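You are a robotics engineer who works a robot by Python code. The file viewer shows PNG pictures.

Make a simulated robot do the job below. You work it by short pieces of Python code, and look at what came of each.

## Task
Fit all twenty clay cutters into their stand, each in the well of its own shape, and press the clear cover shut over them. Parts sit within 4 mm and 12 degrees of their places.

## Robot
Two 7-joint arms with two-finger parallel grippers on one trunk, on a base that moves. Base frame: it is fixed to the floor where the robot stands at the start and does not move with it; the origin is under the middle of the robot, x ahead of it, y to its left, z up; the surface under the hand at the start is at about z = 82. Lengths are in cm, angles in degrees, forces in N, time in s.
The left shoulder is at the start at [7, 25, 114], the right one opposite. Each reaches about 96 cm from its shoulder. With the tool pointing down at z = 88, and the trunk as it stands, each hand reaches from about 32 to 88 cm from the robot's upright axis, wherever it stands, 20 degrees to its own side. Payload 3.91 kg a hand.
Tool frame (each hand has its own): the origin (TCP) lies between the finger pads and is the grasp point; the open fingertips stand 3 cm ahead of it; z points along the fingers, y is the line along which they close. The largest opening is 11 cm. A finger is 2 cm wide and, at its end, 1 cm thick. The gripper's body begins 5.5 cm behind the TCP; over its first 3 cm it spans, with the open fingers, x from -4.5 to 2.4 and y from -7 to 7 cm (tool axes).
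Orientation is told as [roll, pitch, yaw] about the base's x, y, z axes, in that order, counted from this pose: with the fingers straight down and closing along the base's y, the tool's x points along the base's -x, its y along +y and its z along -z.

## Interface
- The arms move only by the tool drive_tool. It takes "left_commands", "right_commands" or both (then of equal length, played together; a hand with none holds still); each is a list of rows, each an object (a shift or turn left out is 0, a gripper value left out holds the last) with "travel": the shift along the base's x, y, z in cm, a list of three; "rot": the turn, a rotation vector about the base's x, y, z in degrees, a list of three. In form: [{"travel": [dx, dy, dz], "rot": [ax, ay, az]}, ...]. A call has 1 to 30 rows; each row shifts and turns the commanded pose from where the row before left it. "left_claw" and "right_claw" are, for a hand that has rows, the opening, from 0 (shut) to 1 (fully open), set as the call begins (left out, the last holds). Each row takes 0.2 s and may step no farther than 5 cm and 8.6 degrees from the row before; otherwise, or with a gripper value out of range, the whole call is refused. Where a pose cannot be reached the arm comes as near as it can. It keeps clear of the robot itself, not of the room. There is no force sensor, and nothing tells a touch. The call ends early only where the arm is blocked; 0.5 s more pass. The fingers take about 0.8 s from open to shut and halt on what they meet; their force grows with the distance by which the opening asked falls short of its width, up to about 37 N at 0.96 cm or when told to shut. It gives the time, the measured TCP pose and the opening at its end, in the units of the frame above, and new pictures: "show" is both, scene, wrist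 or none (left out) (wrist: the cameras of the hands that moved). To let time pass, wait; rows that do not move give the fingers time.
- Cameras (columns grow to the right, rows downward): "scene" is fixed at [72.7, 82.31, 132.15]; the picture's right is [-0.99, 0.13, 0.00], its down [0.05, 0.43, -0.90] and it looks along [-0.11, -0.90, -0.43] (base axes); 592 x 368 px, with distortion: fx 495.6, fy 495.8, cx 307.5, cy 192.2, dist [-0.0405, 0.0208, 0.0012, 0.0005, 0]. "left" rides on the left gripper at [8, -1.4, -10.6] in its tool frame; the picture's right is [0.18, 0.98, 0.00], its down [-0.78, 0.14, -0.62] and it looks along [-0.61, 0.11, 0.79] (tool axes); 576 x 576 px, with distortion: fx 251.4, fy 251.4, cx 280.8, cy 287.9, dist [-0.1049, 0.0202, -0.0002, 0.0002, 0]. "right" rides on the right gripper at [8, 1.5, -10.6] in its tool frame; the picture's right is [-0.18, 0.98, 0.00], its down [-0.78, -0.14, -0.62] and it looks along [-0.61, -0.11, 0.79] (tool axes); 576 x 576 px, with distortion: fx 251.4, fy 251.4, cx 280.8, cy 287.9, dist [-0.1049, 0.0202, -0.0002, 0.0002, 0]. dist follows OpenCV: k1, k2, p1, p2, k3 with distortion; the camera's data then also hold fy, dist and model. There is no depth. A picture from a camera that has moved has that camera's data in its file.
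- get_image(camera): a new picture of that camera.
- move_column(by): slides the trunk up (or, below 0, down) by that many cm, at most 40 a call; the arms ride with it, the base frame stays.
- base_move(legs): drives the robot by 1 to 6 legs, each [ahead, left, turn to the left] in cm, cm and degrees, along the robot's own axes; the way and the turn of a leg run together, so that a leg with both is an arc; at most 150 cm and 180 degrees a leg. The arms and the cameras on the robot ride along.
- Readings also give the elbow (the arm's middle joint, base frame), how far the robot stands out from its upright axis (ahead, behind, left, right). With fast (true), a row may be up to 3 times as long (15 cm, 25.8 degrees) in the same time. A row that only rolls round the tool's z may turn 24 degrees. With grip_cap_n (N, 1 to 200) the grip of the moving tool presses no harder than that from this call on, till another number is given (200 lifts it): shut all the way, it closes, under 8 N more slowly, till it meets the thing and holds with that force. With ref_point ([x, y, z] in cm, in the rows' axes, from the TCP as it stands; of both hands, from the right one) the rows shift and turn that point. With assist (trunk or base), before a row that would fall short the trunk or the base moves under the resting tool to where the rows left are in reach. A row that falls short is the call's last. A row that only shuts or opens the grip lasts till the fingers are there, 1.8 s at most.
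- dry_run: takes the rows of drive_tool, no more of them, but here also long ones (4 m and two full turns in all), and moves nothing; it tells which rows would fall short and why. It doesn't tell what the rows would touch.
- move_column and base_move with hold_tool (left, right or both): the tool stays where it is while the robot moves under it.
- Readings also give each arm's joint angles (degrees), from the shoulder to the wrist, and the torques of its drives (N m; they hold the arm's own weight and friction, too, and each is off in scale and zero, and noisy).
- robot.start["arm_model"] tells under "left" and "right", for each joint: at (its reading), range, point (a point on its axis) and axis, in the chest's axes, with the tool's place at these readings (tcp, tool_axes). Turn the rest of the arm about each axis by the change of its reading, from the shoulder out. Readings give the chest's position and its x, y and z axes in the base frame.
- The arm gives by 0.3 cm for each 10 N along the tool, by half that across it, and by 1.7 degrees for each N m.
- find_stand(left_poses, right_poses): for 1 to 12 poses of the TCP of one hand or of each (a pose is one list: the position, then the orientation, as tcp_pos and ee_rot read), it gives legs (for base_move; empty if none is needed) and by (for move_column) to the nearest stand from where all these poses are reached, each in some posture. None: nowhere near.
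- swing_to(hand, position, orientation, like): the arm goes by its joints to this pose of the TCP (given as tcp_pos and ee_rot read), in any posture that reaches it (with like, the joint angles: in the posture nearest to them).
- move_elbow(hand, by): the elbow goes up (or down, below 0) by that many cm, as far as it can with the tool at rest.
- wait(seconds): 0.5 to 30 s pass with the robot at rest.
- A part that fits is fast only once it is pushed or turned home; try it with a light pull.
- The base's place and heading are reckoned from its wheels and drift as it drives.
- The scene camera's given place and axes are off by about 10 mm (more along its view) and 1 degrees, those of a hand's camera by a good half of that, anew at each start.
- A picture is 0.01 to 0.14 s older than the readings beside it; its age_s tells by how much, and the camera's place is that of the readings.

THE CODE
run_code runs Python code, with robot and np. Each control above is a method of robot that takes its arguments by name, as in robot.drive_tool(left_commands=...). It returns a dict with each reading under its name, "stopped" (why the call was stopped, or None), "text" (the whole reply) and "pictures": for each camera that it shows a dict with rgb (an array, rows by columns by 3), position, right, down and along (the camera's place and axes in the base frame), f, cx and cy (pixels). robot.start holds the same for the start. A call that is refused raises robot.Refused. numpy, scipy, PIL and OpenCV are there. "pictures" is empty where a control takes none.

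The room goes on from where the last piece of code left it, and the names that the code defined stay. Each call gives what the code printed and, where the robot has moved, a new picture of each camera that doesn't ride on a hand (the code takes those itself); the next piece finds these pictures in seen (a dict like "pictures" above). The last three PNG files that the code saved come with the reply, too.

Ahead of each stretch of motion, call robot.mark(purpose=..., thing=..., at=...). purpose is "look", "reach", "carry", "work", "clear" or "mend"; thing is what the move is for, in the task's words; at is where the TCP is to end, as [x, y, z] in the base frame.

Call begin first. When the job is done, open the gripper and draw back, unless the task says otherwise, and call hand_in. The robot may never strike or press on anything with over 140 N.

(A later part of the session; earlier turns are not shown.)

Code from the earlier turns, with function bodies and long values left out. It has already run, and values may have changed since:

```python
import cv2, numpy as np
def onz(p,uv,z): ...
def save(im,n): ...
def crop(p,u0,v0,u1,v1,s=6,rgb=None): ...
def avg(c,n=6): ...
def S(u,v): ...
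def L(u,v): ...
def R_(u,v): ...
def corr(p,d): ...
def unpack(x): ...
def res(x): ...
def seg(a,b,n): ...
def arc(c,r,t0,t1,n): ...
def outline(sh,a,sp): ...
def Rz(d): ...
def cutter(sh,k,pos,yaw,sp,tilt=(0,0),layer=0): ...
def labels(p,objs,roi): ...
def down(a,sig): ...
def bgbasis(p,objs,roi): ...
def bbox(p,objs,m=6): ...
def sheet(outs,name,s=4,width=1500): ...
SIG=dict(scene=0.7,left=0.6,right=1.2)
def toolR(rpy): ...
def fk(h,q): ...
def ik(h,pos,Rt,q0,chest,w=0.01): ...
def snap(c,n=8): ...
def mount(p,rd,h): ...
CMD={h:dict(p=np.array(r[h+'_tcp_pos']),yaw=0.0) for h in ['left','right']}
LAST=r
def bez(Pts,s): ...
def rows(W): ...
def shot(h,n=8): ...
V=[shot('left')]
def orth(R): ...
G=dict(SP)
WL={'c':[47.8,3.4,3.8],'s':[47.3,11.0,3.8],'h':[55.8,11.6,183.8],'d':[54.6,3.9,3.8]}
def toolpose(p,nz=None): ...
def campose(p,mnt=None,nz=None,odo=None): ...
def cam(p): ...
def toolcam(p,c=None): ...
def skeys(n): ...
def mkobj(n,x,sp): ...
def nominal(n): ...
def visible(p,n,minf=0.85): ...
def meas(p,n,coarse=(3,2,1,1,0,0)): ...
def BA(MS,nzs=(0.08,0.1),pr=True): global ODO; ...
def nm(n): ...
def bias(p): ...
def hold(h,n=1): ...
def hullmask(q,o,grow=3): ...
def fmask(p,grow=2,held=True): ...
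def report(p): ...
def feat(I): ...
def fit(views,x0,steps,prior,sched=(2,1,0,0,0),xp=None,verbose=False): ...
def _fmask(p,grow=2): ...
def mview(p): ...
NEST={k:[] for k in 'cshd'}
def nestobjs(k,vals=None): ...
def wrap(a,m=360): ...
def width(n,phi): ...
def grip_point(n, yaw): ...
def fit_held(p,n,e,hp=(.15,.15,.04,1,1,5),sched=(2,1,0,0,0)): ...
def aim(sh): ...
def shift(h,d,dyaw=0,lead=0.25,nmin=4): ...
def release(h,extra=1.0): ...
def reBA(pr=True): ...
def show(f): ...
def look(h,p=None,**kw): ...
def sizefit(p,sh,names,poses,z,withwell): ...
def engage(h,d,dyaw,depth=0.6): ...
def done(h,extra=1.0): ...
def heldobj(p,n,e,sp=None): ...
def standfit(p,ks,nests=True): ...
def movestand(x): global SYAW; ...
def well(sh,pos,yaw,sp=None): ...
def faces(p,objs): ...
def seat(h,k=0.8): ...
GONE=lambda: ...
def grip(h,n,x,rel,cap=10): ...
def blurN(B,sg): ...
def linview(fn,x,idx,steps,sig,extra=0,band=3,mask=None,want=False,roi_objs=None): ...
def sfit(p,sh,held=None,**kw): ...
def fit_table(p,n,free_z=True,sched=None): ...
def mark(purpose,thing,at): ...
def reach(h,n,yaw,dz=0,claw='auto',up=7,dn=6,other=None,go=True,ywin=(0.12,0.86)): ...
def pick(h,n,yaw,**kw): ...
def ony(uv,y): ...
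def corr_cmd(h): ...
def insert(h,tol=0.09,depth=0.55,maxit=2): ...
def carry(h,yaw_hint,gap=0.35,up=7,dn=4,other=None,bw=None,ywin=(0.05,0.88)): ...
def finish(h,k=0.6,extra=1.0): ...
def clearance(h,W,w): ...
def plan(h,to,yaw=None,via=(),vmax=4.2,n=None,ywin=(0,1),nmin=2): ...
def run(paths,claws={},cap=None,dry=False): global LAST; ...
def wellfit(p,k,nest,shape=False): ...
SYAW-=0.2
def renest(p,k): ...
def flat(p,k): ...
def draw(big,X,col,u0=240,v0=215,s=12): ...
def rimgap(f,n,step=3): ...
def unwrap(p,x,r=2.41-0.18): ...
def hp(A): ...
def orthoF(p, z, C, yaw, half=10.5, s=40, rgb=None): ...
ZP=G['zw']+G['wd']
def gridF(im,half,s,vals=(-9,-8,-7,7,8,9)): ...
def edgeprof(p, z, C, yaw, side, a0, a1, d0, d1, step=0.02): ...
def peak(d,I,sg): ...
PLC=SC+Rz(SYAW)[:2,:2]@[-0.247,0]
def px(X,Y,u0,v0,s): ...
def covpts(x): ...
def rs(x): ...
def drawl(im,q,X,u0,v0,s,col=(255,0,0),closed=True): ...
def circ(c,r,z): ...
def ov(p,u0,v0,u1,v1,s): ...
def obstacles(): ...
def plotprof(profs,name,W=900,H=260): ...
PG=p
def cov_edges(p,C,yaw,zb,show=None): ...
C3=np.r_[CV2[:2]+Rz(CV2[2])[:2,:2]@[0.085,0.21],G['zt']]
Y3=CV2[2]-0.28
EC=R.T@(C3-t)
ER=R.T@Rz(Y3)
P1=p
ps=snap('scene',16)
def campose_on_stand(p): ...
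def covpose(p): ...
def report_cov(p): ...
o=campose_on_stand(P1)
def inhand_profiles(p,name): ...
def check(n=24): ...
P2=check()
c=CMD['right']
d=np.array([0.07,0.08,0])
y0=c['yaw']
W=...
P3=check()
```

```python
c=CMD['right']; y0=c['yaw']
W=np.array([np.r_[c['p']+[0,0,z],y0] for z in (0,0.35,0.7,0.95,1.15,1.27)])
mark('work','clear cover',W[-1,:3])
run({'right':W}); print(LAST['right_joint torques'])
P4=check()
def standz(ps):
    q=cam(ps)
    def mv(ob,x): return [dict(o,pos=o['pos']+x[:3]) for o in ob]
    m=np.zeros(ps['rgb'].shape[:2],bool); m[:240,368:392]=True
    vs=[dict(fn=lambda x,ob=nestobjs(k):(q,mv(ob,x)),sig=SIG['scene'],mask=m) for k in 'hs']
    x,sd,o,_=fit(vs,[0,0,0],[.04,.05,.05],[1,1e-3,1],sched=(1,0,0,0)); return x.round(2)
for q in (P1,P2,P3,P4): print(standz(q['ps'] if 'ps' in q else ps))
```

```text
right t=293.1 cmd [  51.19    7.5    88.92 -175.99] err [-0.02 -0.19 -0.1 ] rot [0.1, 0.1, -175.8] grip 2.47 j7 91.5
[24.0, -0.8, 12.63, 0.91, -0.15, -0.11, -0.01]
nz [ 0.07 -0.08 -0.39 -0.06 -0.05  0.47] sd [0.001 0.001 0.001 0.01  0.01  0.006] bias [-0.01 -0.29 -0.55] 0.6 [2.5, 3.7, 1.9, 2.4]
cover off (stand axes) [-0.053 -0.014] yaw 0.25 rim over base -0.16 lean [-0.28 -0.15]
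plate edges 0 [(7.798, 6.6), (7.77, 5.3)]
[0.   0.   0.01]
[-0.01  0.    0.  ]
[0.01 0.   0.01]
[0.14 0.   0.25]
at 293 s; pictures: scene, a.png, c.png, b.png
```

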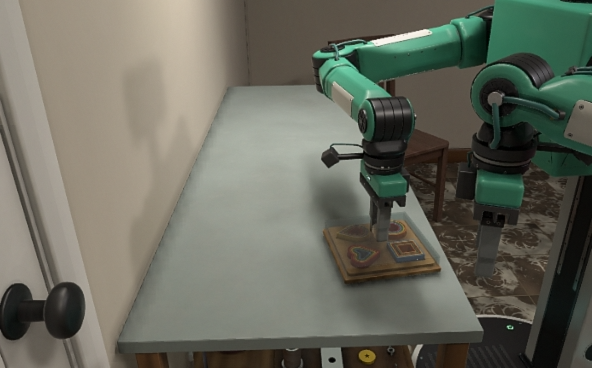

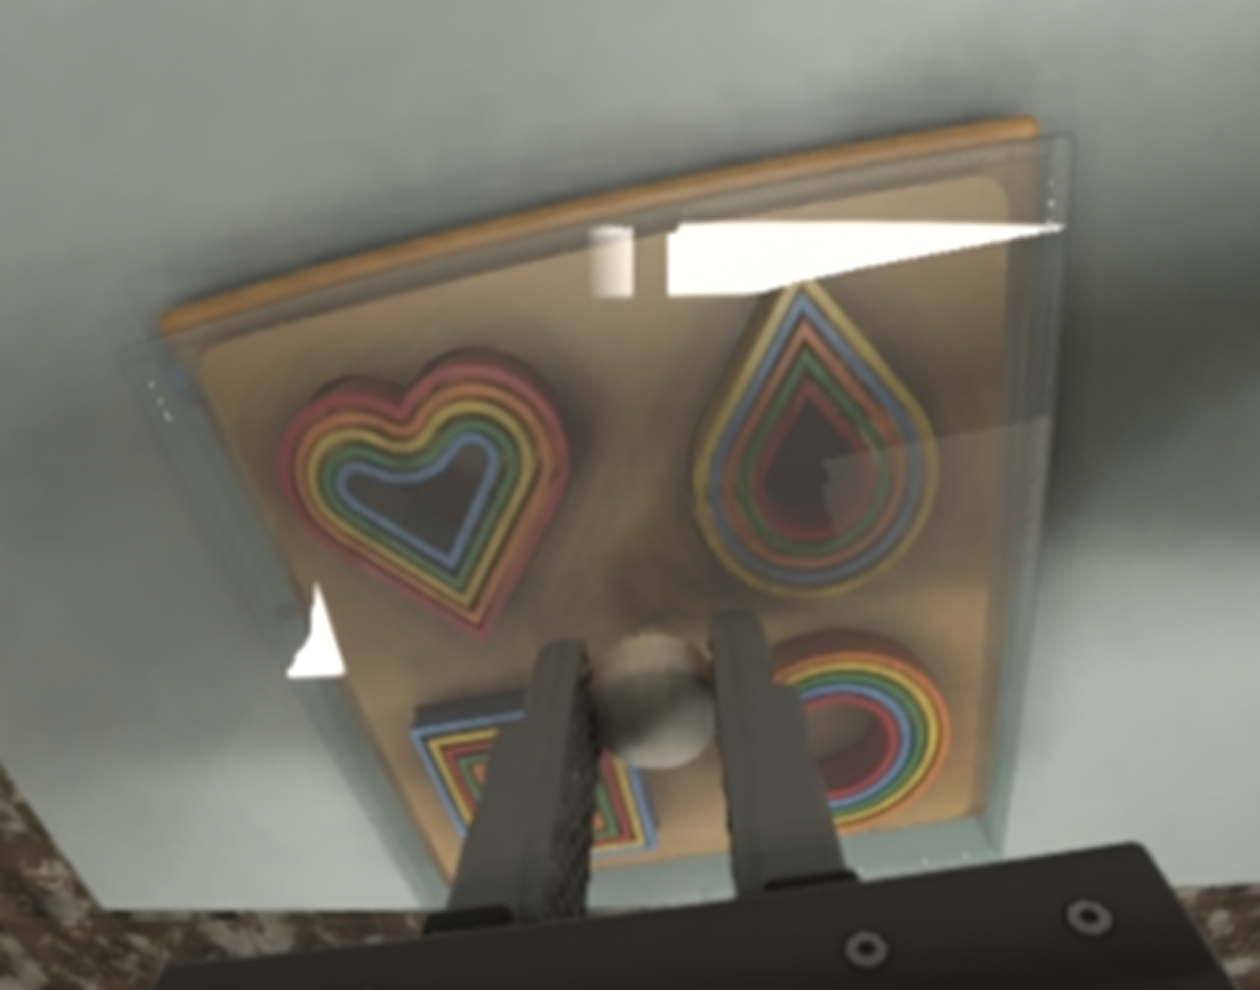

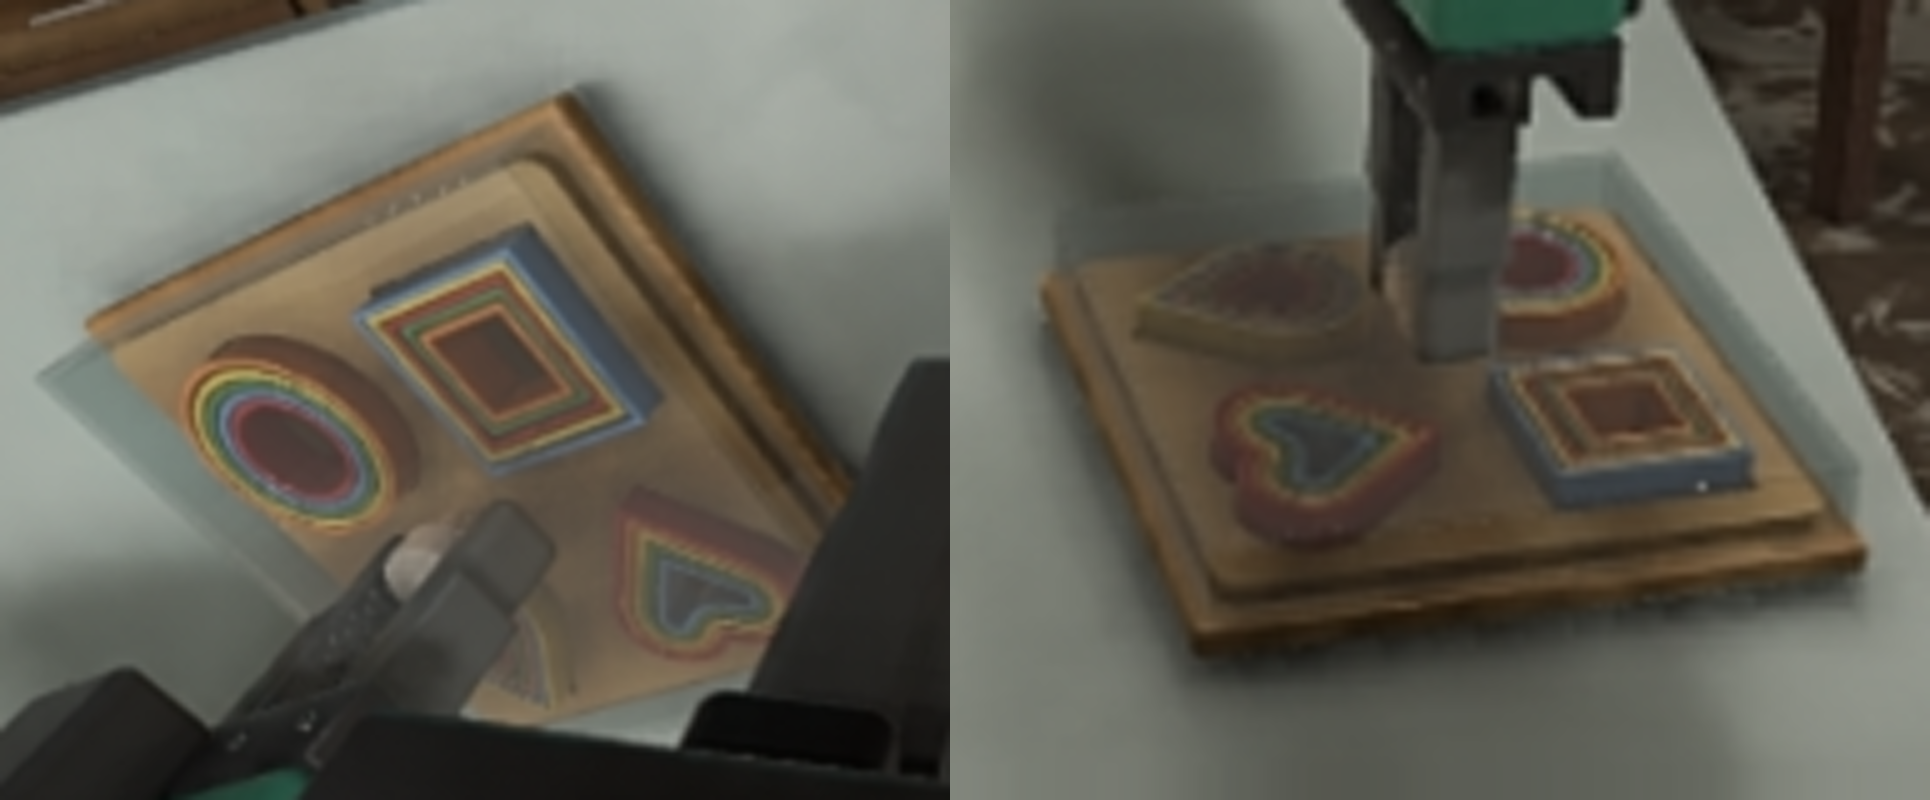

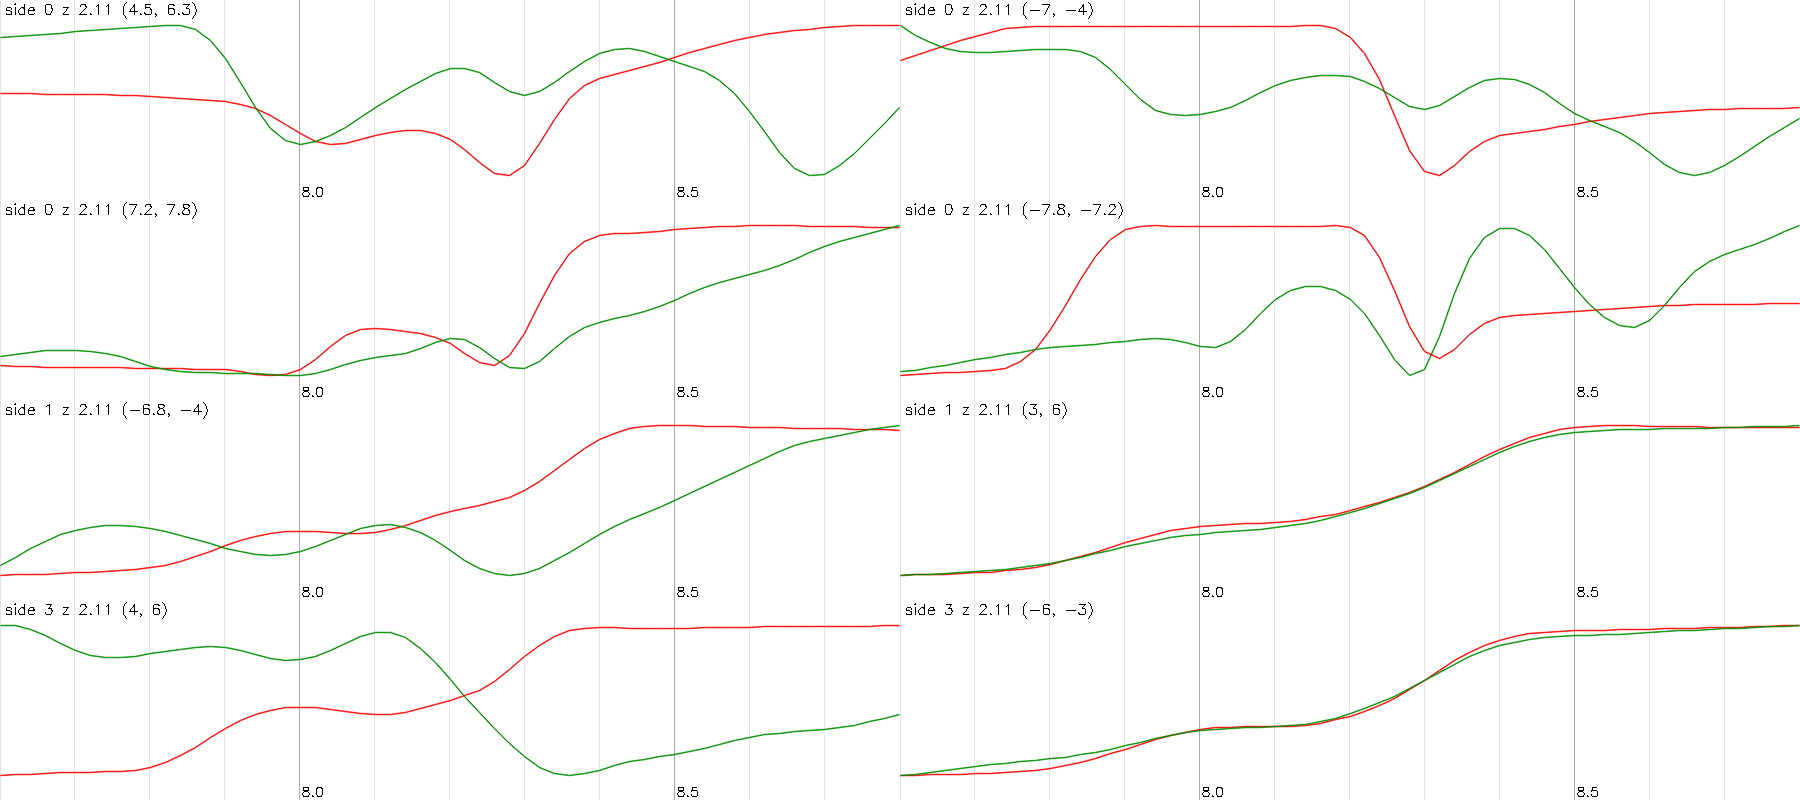

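```python
c=CMD['right']; y0=c['yaw']
W=np.array([np.r_[c['p']+[0,0,-z],y0] for z in (0,0.2,0.4,0.53)])
mark('carry','clear cover',W[-1,:3])
run({'right':W}); print(LAST['right_joint torques'])
ps=snap('scene',12); ps['cam']='scene'; sz=standz(ps); print(sz)
assert abs(sz[2])<0.08
c=CMD['right']; to=np.array([51.5,-6,104.])
W=plan('right',to,y0,via=[c['p']+[0,0,5],c['p']+[0,0,12]])
W=np.vstack([W[:1],W[:1],W]); print(W.round(1)); print(run({'right':W},dry=True))
mark('clear','clear cover',to)
run({'right':W},{'right':8.0})
p=shot('right',24); V.append(p); PF=p; pl=shot('left',16); ps=snap('scene',16); ps['cam']='scene'; print(standz(ps))
save(crop(p,0,0,576,400,2.5 if False else 2),'a.png'); save(np.hstack([crop(pl,10,190,200,350,5),crop(ps,310,190,450,300,7)[np.minimum(np.arange(800),769)]]),'c.png')
```

```text
right t=293.9 cmd [  51.19    7.5    88.39 -175.99] err [-0.07  0.01  0.04] rot [0.2, 0.1, -175.8] grip 2.47 j7 91.6
[20.97, -1.81, 9.6, 0.73, 0.04, -0.1, 0.03]
[ 0.02  0.   -0.03]
[[  51.2    7.5   88.4 -176. ]
 [  51.2    7.5   88.4 -176. ]
 [  51.2    7.5   88.4 -176. ]
 [  51.2    7.5   89.8 -176. ]
 [  51.2    7.3   92.6 -176. ]
 [  51.2    6.2   96.  -176. ]
 [  51.3    4.1   98.9 -176. ]
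 [  51.3    1.2  101.1 -176. ]
 [  51.4   -2.   102.7 -176. ]
 [  51.5   -4.7  103.6 -176. ]
 [  51.5   -6.   104.  -176. ]]
every row is in reach
right t=296.8 cmd [  51.5    -6.    104.   -175.99] err [-0.12 -0.06  0.07] rot [-0.3, 0.2, -175.9] grip 8.01 j7 89.1
[ 0.02  0.   -0.03]
at 297 s; pictures: scene, a.png, c.png
```

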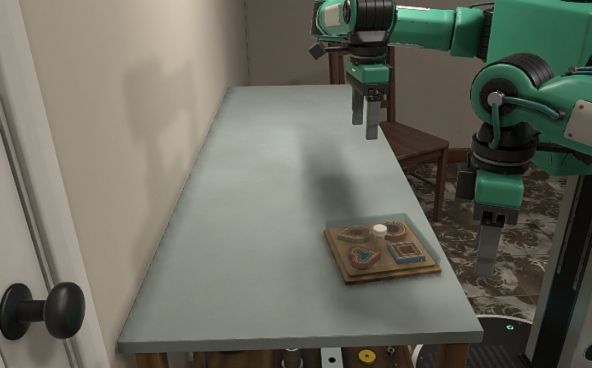

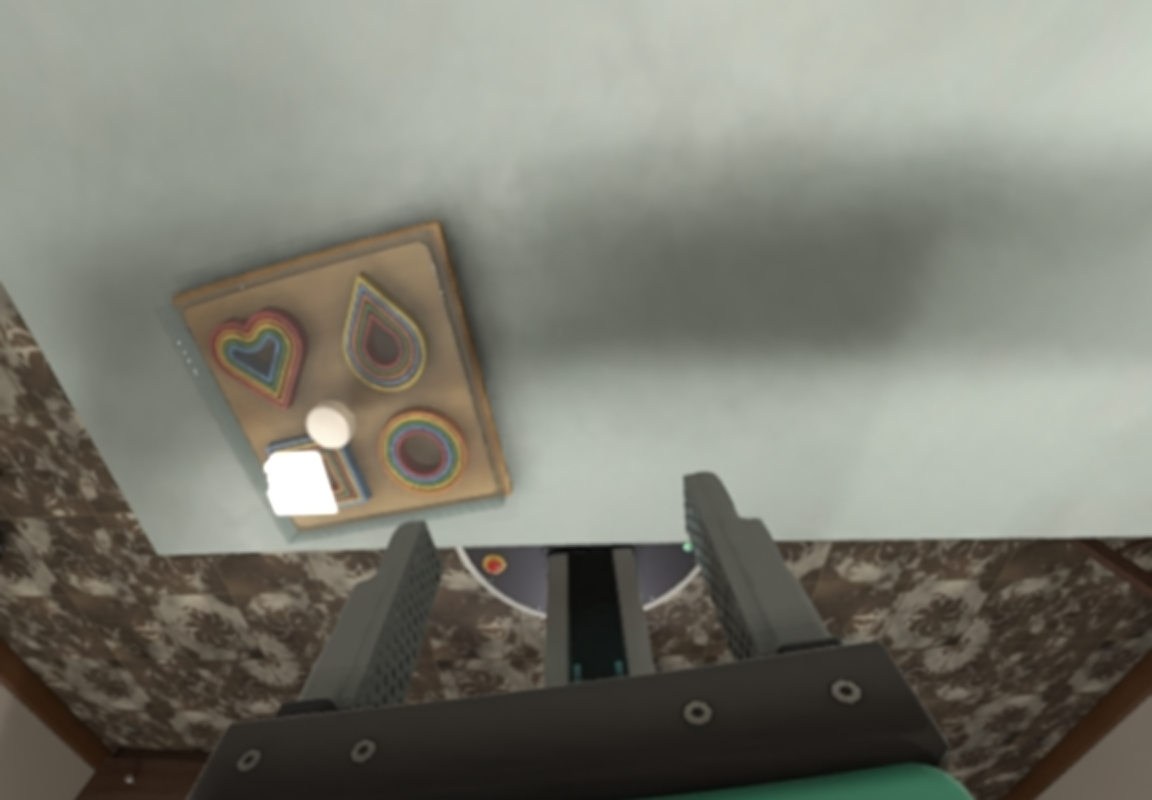

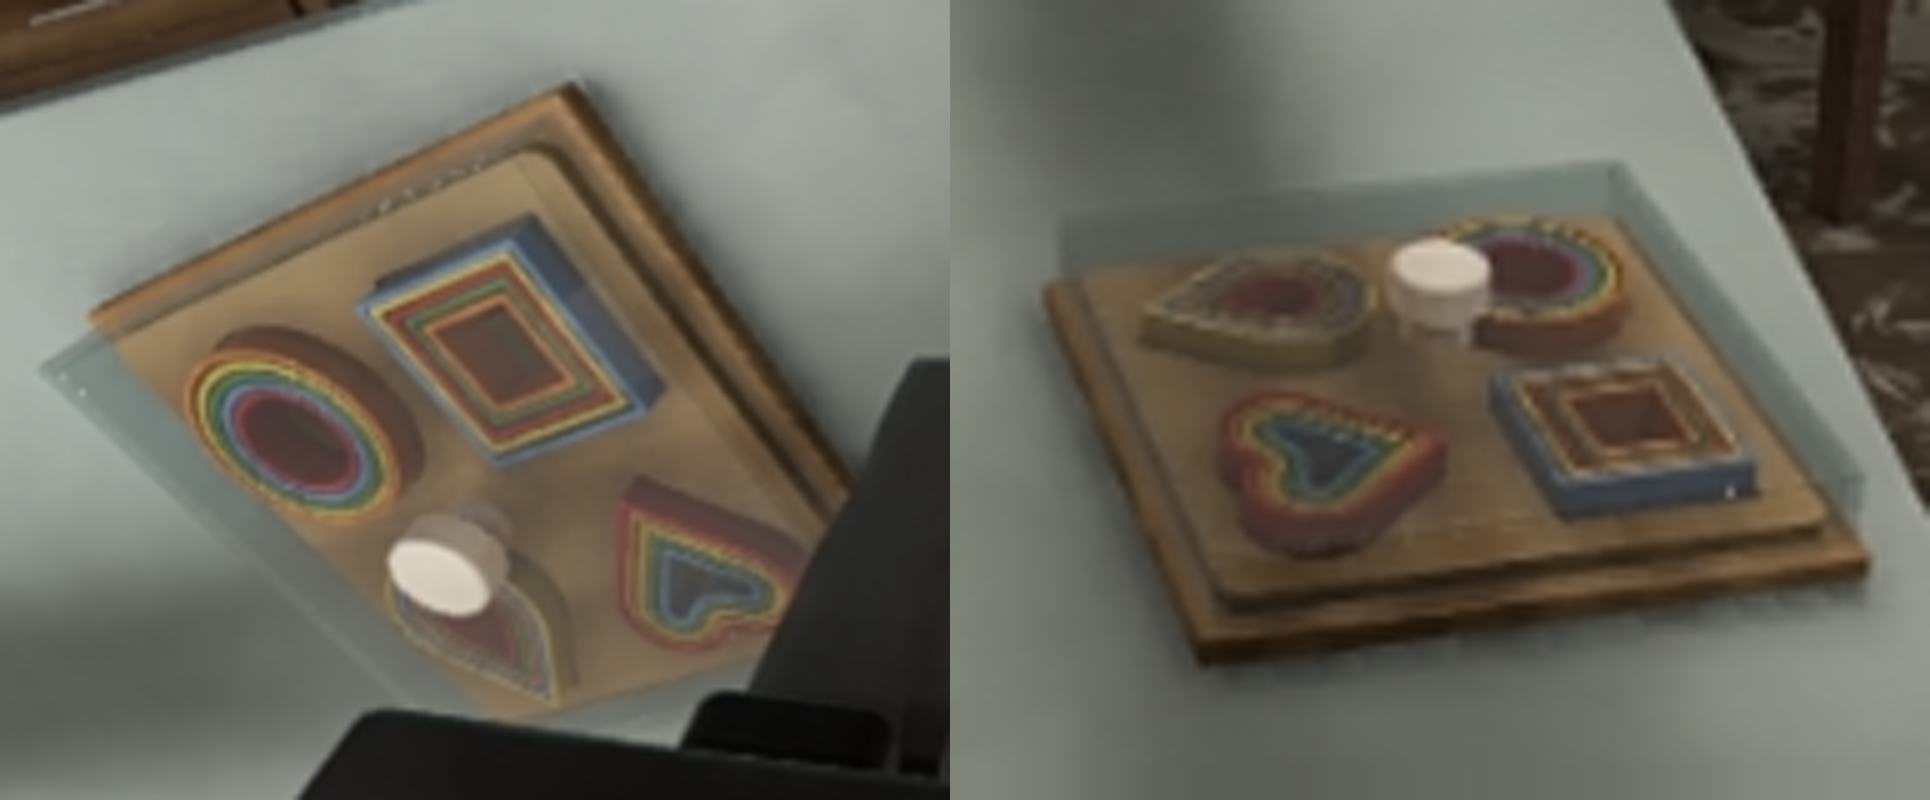

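```python
def final(p,k,m):
    nn=len(NEST[k]); x0=np.ravel([e[1:] for e in NEST[k]]); q=cam(p)
    pr=np.ravel([[.2,.2,5 if k!='c' else 1e-3]]*nn)
    x,sd,o,_=fit([dict(fn=lambda x:(q,nestobjs(k,x.reshape(-1,3))),sig=SIG[p['cam']],mask=m)],x0,[.025,.025,.7]*nn,pr,sched=(0.6,0.3,0,0,0))
    x=x.reshape(-1,3); w=np.array(WL[k])
    print(k,'off mm',(10*np.linalg.norm(x[:,:2]-w[:2],axis=1)).round(1),'deg',[round(float(wrap(a-w[2],90 if k=='s' else 360)),1) for a in x[:,2]] if k!='c' else '','rms',round(o[0]['rms'],1))
m=_fmask(P4).copy(); m|=cv2.dilate((P4['rgb'].min(-1)>200).astype(np.uint8),np.ones((7,7),np.uint8))>0
mm=np.zeros(m.shape,np.uint8); cv2.circle(mm,(277,274),27,1,-1); m|=mm>0
for k in 'cshd': final(P4,k,m)
save(np.hstack([crop(P3['pl'],10,190,200,350,4),crop(pl,10,190,200,350,4)]),'a.png'); save(crop(PF,70,100,270,280,6),'b.png')
```

```text
c off mm [0.9 0.9 0.9 1.  0.9] deg  rms 2.3
s off mm [0.7 1.3 1.  0.9 0.8] deg [0.3, 0.6, 0.1, 0.4, 0.5] rms 3.0
h off mm [0.8 0.9 0.5 0.8 0.6] deg [1.3, 0.1, 0.3, 0.2, 0.3] rms 1.8
d off mm [0.7 0.9 0.9 0.5 0.4] deg [0.2, -0.2, -0.8, 0.1, -0.0] rms 2.3
at 297 s; pictures: a.png, b.png
```

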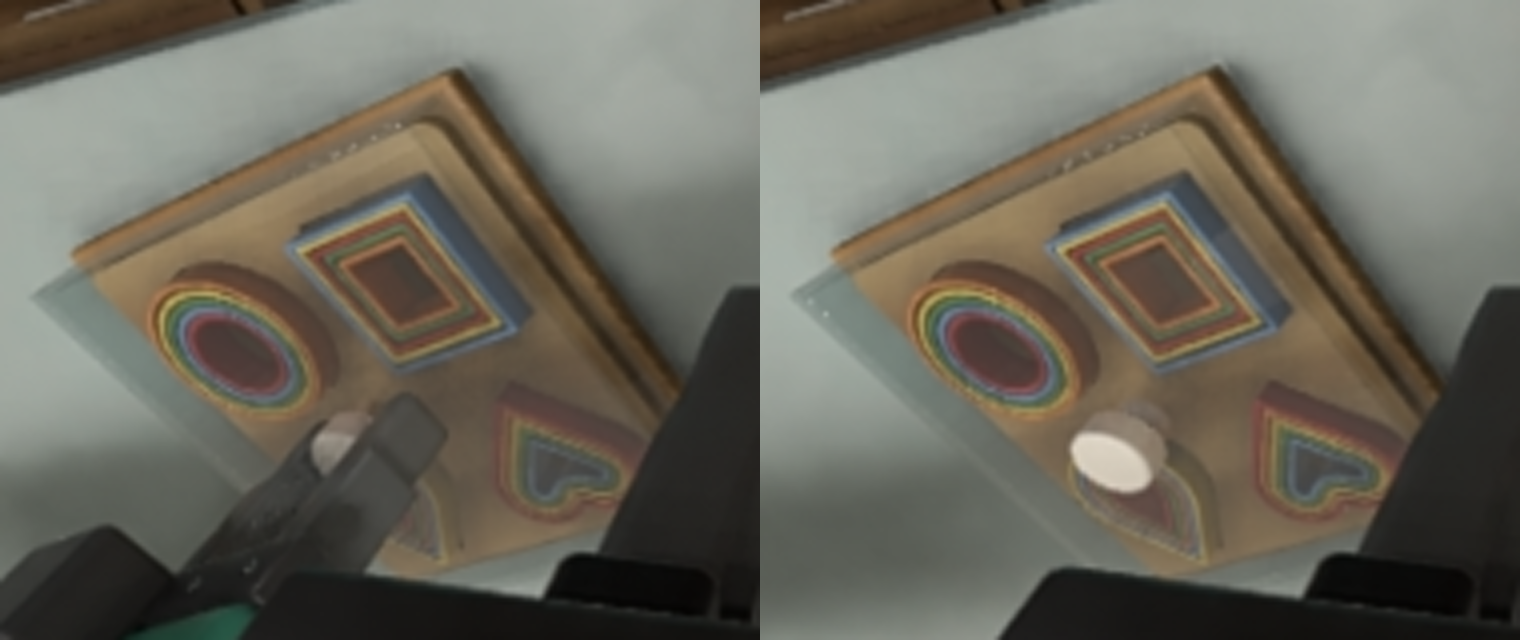

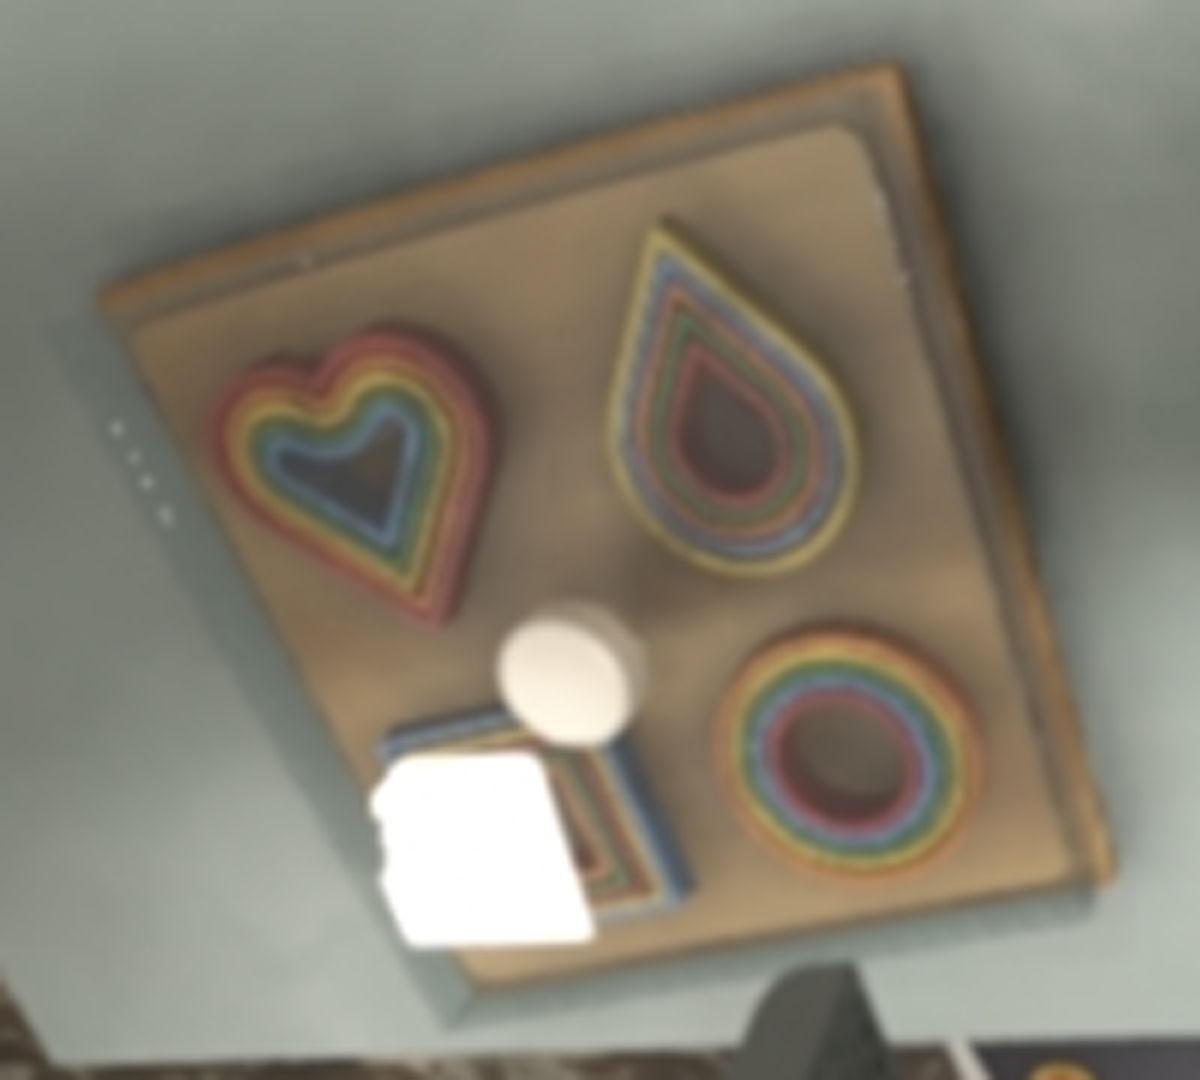

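Request:
hand_in()

```text
Handed in.
```

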